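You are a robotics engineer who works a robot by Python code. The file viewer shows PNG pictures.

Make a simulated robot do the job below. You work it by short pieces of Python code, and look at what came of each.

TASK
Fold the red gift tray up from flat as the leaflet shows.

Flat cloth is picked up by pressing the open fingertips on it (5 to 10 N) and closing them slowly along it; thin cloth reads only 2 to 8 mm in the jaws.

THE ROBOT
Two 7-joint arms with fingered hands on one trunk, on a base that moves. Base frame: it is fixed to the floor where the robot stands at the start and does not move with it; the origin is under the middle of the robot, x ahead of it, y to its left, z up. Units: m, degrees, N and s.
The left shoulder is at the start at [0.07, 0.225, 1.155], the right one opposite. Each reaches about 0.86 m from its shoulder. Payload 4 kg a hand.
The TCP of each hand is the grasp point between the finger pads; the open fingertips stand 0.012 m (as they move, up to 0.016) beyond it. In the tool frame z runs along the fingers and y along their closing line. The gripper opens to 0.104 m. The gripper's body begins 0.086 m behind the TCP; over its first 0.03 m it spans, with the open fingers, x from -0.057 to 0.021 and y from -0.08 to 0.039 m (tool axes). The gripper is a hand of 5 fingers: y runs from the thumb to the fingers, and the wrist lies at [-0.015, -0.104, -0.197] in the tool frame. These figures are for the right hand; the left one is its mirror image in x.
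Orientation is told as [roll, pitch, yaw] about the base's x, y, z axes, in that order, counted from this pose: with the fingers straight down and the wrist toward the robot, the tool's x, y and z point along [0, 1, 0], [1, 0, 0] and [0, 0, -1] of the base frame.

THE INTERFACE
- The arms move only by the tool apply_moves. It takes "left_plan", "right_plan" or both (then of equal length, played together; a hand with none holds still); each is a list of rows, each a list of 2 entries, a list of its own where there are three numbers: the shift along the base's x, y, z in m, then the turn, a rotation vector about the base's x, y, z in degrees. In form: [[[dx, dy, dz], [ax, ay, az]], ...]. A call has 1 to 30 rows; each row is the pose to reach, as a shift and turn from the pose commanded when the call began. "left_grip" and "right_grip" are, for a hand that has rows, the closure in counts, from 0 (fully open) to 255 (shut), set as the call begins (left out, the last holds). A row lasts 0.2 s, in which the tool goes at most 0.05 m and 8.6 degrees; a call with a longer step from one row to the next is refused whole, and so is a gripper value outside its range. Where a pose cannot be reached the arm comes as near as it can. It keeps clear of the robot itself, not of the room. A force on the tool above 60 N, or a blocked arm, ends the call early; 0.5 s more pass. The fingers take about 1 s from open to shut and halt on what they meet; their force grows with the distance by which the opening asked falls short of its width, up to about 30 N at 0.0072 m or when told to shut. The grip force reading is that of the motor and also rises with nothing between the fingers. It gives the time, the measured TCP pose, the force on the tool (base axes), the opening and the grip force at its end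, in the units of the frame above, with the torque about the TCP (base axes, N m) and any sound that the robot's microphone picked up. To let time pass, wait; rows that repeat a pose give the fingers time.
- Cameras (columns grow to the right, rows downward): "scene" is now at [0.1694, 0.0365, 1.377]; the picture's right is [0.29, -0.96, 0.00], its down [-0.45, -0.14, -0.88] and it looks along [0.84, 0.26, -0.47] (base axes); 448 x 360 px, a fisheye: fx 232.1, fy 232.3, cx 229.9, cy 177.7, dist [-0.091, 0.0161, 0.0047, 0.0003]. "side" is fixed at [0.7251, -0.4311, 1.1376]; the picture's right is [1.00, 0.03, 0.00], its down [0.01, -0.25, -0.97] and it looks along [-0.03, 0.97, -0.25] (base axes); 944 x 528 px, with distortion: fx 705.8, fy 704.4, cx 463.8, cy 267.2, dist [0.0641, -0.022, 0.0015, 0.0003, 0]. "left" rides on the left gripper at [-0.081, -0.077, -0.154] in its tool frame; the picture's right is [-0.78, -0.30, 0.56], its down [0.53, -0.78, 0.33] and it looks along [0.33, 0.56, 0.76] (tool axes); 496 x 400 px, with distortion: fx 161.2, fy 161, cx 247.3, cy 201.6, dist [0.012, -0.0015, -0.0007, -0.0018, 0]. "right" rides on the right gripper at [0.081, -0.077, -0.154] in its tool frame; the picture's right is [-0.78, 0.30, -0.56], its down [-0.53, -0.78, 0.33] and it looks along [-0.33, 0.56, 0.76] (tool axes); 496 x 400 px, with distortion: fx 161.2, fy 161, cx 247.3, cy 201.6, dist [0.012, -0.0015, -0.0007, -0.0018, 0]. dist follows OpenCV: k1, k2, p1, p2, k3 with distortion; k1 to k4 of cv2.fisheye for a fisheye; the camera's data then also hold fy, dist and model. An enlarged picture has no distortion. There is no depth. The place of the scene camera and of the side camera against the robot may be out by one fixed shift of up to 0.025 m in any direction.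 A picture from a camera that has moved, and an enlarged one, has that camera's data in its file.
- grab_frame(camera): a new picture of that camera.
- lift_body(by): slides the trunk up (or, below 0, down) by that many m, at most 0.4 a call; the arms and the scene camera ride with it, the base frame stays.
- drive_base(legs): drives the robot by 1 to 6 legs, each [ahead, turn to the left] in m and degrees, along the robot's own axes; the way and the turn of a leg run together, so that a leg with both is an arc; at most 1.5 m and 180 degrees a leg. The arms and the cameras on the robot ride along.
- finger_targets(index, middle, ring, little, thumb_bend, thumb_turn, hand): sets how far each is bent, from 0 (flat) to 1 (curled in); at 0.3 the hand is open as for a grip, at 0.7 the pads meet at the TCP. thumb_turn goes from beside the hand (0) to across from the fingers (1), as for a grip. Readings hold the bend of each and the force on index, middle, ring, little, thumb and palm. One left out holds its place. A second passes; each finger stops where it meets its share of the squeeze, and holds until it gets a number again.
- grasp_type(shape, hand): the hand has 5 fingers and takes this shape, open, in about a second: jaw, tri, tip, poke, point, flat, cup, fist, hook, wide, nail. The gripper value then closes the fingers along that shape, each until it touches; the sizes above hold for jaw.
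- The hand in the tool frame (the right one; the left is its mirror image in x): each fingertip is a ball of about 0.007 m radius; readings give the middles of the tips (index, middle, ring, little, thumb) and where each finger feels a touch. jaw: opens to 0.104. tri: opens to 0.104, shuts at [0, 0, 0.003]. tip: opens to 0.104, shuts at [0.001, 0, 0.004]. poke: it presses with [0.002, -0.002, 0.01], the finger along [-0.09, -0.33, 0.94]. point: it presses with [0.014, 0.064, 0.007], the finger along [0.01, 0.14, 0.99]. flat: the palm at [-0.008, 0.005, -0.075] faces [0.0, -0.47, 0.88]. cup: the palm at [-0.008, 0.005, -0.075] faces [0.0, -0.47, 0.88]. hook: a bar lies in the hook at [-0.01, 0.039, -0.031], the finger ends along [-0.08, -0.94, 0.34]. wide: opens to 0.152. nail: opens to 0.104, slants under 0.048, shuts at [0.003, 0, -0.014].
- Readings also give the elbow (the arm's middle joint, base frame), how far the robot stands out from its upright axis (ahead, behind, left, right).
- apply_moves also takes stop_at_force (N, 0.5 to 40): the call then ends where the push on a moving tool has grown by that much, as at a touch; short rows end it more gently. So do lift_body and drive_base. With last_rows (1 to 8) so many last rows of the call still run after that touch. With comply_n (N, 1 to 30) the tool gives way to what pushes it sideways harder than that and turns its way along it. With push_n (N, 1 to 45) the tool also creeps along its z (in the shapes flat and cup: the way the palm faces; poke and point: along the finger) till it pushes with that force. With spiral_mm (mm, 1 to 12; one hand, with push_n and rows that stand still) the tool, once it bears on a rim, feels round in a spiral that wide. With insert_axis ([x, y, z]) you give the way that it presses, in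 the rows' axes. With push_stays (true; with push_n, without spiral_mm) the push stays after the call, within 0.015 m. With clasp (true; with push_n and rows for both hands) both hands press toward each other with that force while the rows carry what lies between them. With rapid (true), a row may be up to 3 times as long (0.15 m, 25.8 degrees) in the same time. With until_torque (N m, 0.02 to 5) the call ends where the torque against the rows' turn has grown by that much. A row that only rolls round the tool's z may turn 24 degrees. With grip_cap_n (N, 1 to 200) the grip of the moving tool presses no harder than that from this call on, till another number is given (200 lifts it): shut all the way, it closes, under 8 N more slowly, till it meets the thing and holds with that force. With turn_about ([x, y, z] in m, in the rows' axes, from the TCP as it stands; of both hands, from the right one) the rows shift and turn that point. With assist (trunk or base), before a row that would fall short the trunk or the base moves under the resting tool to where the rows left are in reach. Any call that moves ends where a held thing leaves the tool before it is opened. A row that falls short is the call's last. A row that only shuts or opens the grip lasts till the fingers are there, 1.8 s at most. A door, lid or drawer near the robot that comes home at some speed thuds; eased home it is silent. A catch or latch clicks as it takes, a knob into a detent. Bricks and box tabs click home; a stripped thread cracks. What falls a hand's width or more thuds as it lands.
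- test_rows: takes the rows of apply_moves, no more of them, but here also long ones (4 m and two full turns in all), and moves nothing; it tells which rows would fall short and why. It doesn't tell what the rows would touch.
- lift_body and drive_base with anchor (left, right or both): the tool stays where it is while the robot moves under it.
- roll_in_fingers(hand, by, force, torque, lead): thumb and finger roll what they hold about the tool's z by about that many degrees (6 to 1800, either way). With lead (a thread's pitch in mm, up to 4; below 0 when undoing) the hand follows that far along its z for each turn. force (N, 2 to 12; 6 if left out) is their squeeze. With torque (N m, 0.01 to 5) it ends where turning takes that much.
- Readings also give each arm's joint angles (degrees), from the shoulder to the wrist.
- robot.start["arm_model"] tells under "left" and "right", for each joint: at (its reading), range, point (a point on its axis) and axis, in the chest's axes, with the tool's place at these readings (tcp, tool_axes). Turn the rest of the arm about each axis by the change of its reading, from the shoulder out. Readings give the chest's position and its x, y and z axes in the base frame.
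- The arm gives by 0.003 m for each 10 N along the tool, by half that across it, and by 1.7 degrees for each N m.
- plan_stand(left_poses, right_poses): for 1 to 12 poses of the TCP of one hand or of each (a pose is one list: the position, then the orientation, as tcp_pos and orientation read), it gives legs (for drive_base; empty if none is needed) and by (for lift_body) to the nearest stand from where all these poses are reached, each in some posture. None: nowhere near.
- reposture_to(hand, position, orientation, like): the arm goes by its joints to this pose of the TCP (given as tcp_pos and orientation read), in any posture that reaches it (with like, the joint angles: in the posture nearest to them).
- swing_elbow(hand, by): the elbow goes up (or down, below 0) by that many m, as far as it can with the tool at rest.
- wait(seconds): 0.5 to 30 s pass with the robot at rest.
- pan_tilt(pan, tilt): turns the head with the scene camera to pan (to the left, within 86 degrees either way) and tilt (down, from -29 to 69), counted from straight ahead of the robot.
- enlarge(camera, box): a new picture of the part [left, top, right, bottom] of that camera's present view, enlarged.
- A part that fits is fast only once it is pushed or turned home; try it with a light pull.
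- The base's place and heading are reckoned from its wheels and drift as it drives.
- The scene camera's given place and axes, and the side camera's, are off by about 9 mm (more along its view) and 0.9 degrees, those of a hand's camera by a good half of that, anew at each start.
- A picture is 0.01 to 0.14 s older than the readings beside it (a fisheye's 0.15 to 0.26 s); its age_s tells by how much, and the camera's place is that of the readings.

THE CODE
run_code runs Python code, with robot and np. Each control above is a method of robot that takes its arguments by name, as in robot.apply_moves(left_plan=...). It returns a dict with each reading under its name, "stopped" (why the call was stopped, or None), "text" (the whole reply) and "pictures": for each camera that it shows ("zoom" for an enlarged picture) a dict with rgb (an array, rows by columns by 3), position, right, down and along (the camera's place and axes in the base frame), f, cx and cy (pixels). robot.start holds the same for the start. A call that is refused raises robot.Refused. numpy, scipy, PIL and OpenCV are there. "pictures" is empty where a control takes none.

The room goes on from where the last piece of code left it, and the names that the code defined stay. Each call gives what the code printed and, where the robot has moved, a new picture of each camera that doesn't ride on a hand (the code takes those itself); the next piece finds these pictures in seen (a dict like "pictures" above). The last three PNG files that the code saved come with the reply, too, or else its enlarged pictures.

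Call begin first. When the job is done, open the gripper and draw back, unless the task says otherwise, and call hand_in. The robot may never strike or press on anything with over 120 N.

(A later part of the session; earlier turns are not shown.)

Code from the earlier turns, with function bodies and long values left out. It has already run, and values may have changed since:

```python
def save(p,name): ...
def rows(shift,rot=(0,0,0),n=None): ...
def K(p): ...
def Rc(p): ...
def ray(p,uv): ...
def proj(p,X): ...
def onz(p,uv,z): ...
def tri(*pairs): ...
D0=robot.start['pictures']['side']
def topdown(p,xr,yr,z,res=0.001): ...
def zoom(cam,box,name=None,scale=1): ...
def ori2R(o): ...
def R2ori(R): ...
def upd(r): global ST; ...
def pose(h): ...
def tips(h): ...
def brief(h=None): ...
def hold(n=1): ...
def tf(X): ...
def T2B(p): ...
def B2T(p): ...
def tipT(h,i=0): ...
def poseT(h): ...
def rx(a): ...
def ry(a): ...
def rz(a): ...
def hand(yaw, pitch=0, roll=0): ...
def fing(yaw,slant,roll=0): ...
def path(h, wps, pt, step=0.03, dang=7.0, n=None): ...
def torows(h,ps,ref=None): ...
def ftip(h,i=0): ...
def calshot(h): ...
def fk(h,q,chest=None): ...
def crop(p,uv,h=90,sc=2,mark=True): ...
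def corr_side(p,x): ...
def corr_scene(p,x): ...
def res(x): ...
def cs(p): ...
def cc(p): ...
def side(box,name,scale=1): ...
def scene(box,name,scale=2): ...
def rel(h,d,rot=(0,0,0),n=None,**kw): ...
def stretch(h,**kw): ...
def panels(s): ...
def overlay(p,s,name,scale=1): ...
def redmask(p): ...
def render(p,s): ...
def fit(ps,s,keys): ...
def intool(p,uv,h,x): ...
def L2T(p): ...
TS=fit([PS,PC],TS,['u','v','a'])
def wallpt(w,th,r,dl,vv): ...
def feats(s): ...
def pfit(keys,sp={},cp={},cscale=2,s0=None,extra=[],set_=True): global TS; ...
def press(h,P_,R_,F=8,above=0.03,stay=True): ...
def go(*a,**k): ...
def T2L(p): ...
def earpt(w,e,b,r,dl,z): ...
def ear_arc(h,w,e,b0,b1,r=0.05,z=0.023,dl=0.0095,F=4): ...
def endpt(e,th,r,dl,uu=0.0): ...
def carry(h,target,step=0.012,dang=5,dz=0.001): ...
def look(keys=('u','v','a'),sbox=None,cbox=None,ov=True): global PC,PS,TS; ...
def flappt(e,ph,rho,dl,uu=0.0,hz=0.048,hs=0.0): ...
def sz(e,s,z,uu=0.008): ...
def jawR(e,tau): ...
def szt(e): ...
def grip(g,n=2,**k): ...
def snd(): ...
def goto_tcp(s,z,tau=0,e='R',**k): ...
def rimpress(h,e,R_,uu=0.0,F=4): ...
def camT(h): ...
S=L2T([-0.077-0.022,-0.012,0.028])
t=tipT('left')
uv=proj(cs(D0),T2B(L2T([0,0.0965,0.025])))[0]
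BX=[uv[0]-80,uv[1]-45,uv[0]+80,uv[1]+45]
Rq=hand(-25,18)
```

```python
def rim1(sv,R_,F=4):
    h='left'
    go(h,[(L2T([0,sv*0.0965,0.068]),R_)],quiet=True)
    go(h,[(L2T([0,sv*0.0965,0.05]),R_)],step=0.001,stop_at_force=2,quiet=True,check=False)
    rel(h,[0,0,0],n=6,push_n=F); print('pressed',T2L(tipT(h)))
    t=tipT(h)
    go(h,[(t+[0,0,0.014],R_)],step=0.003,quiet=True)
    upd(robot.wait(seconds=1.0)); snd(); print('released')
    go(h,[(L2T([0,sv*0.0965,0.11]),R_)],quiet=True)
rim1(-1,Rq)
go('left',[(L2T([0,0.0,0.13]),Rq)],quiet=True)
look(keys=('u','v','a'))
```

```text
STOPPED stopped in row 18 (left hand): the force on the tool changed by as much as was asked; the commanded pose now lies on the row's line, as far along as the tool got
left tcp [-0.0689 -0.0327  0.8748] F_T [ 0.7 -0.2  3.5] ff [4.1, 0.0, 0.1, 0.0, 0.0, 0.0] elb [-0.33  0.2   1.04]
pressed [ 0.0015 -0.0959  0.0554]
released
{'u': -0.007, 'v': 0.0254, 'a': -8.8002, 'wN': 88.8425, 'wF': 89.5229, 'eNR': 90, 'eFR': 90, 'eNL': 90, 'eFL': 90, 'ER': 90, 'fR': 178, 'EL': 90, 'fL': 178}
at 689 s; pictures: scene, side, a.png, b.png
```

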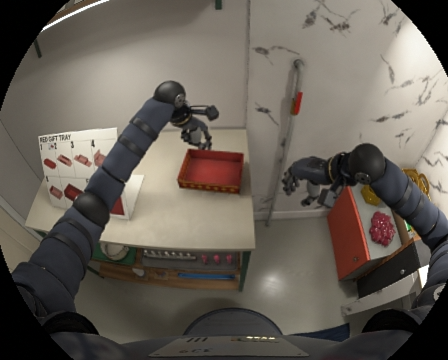

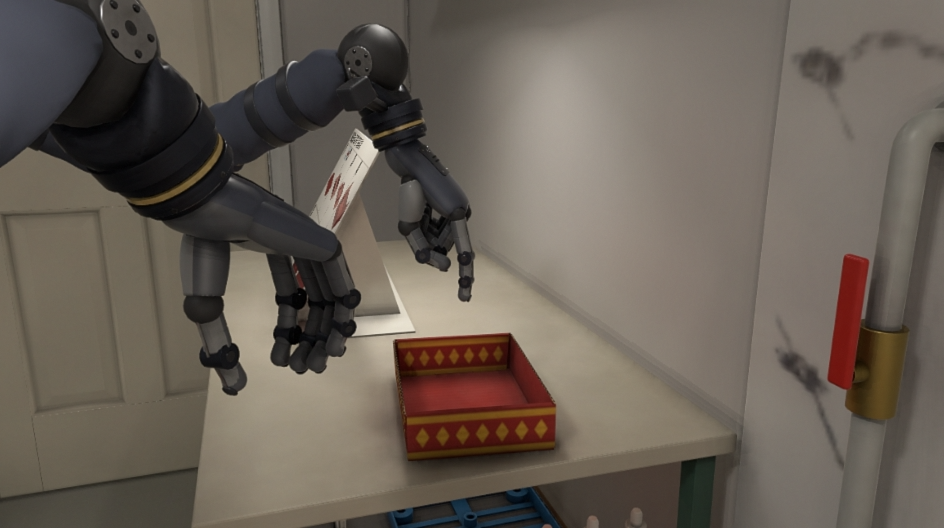

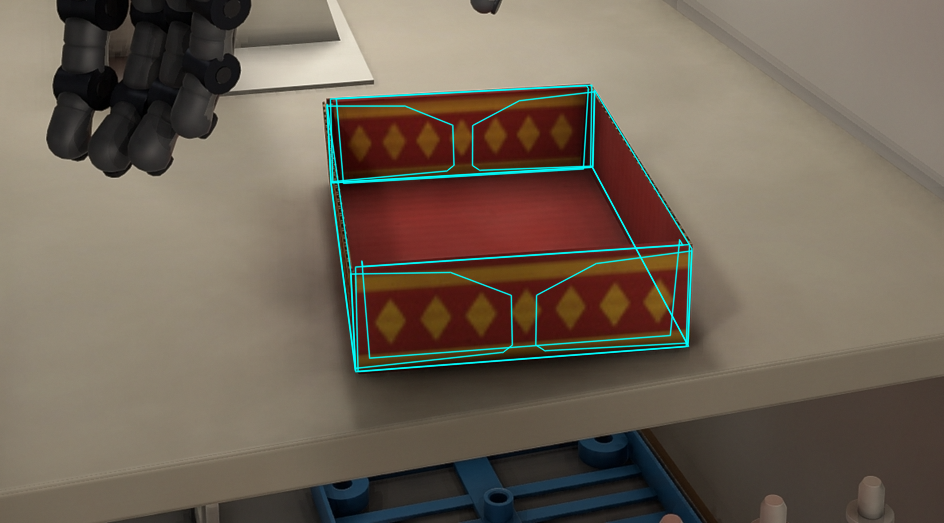

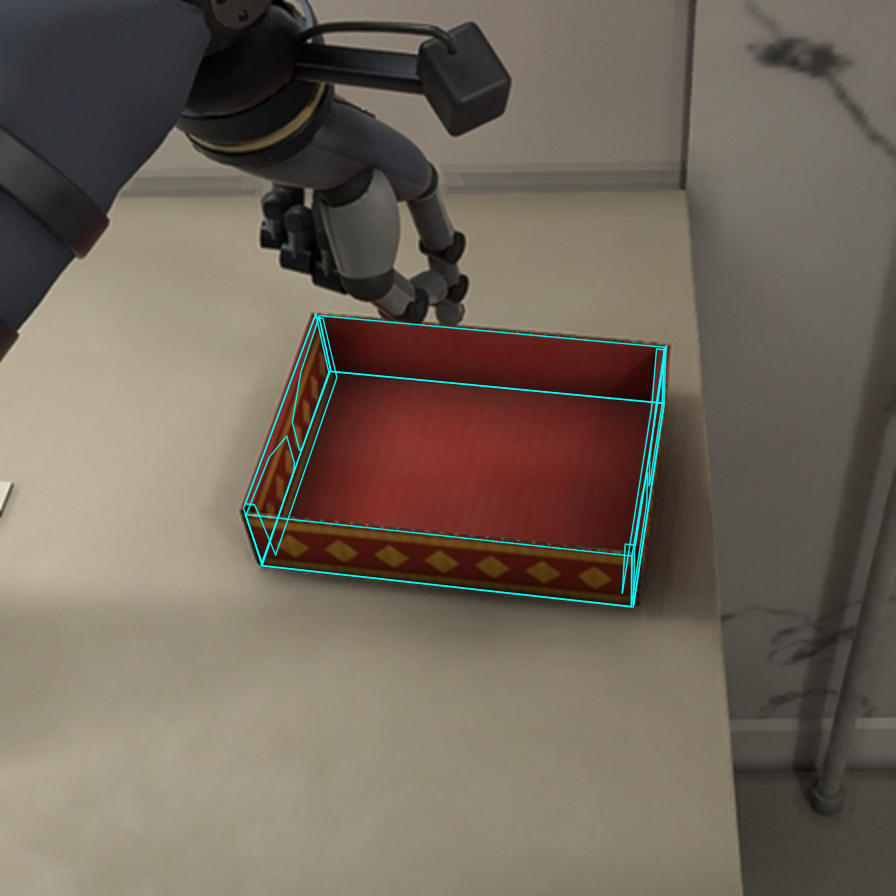

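```python
go('left',[([-0.08,0.08,0.97],hand(-35,10)),([-0.14,0.10,0.99],hand(-40,10))])
upd(robot.wait(seconds=0.6))
pl=robot.grab_frame(camera='left')['pictures']['left']
uv=proj(pl,T2B(L2T([0,-0.0965,0.025])))[0]
z=zoom('left',[uv[0]-42,uv[1]-30,uv[0]+42,uv[1]+30],'c.png',2)
go('left',[([-0.23,0.12,1.0],hand(-35,5))])
upd(robot.grasp_type(shape='jaw',hand='left'))
upd(robot.apply_moves(left_plan=[[[0,0,0],[0,0,0]]]*5,right_plan=[[[0,0,0.006*i],[0,0,0]] for i in range(1,6)],left_grip=0,right_grip=0)); snd()
upd(robot.wait(seconds=8)); snd()
brief()
look(keys=('u','v','a','wN','wF'),ov=False)
```

```text
left pt [-0.1407  0.099   0.9913] F_T [ 0.  -0.2 -0.1] ff [0.1, 0.1, 0.0, 0.0, 0.1, 0.0] elb [-0.41  0.38  1.04] q [39, 37, -27, 115, 57, -98, 5]
left pt [-0.2303  0.1217  0.998 ] F_T [0.2 1.1 0. ] ff [0.1, 0.0, 0.0, 0.0, 0.0, 0.0] elb [-0.5   0.44  1.03] q [20, 48, -14, 138, 59, -94, 16]
left [0.407, 0.3208, 1.0028] [-0.2, 5.0, -16.4] F [0.2, -0.5, 0.0] ff [0.0, 0.0, 0.0, 0.0, 0.0, 0.0] op 0.0946
right [0.5774, -0.012, 0.9985] [-0.1, -0.1, 58.7] F [-0.3, -0.8, -0.4] ff [0.0, 0.1, 0.0, 0.0, 0.0, 0.1] op 0.0979
{'u': -0.007, 'v': 0.0257, 'a': -8.7197, 'wN': 88.5453, 'wF': 89.5335, 'eNR': 90, 'eFR': 90, 'eNL': 90, 'eFL': 90, 'ER': 90, 'fR': 178, 'EL': 90, 'fL': 178}
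at 705 s; pictures: scene, side, c.png, a.png, b.png
```

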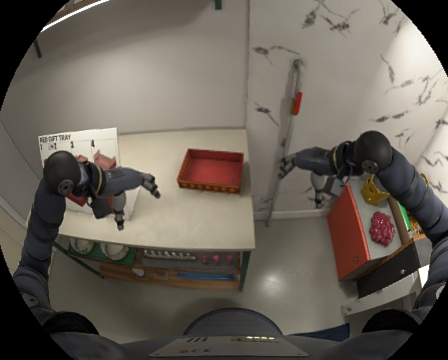

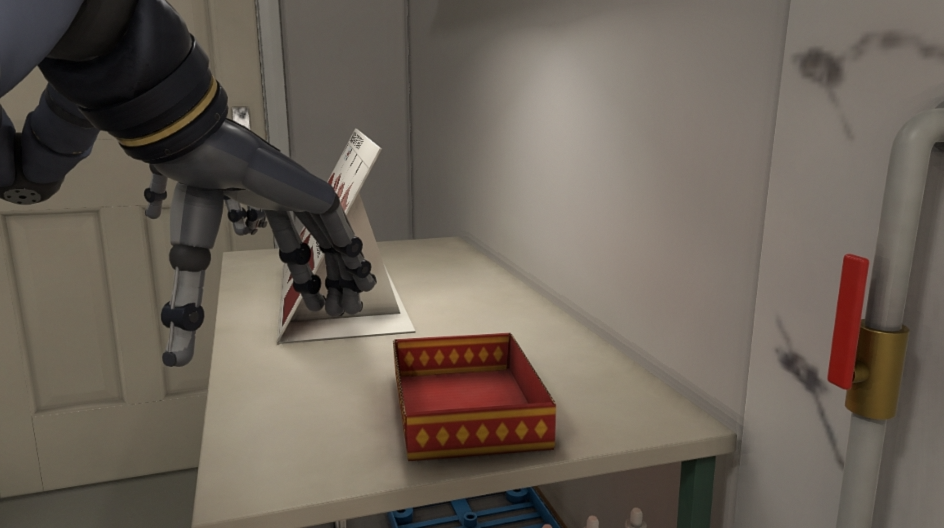

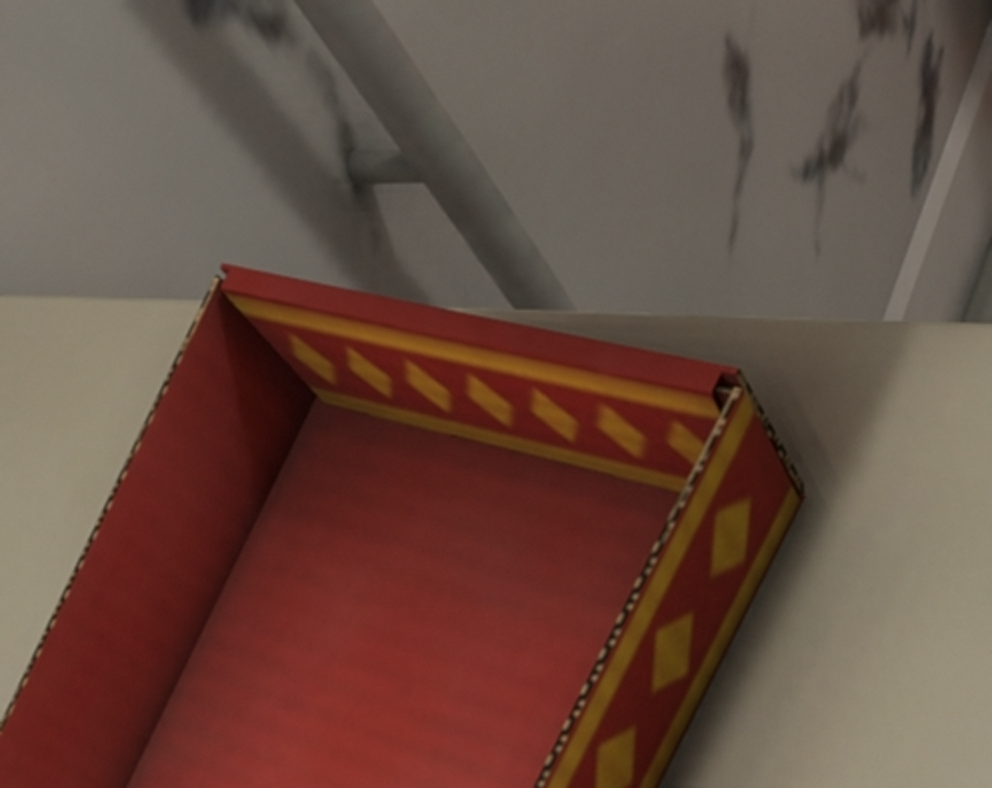

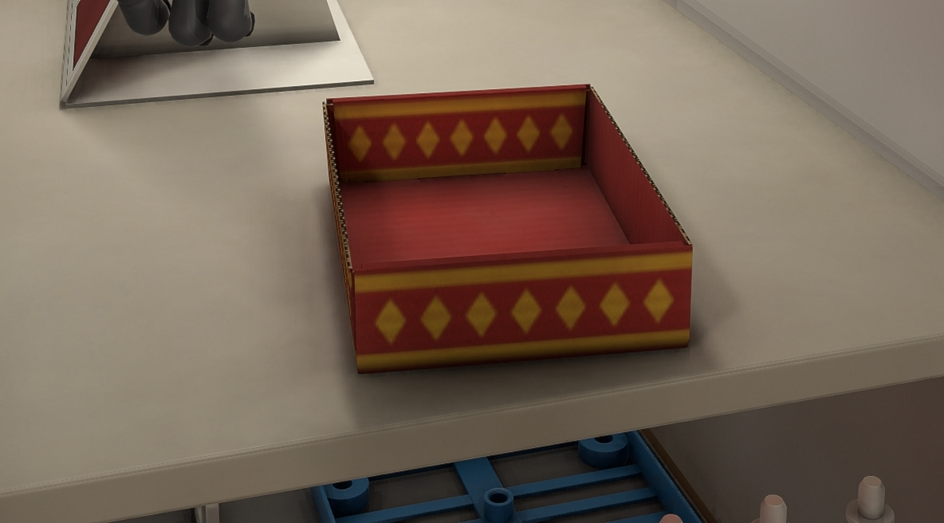

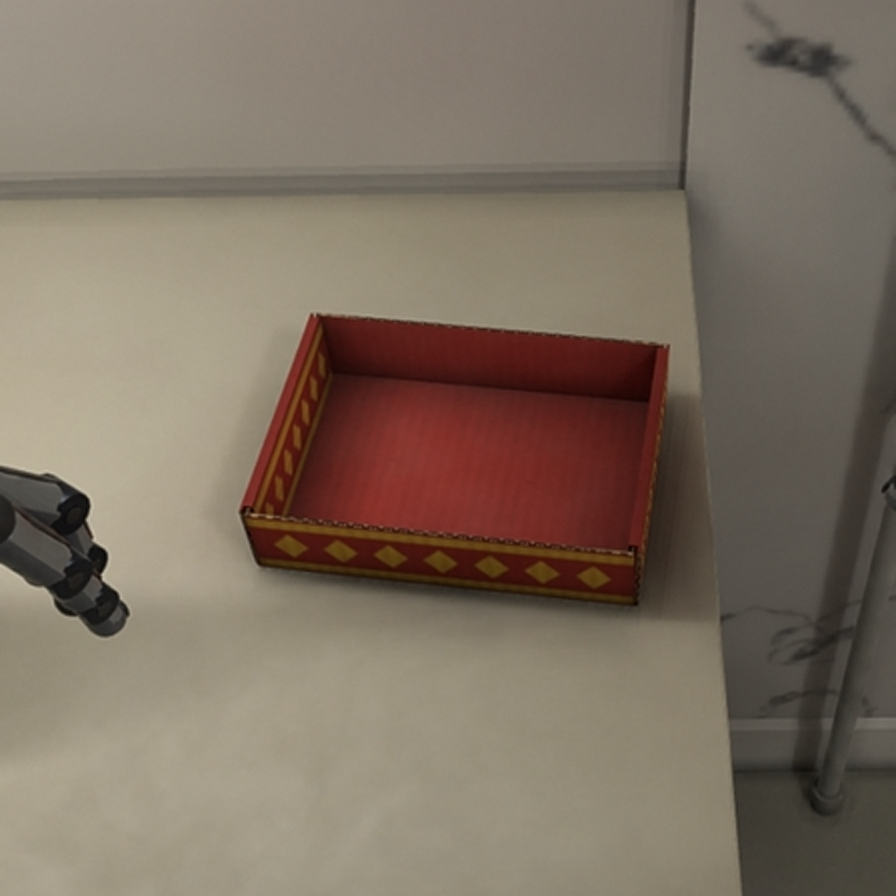

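Request:
hand_in()

```text
Handed in.
```

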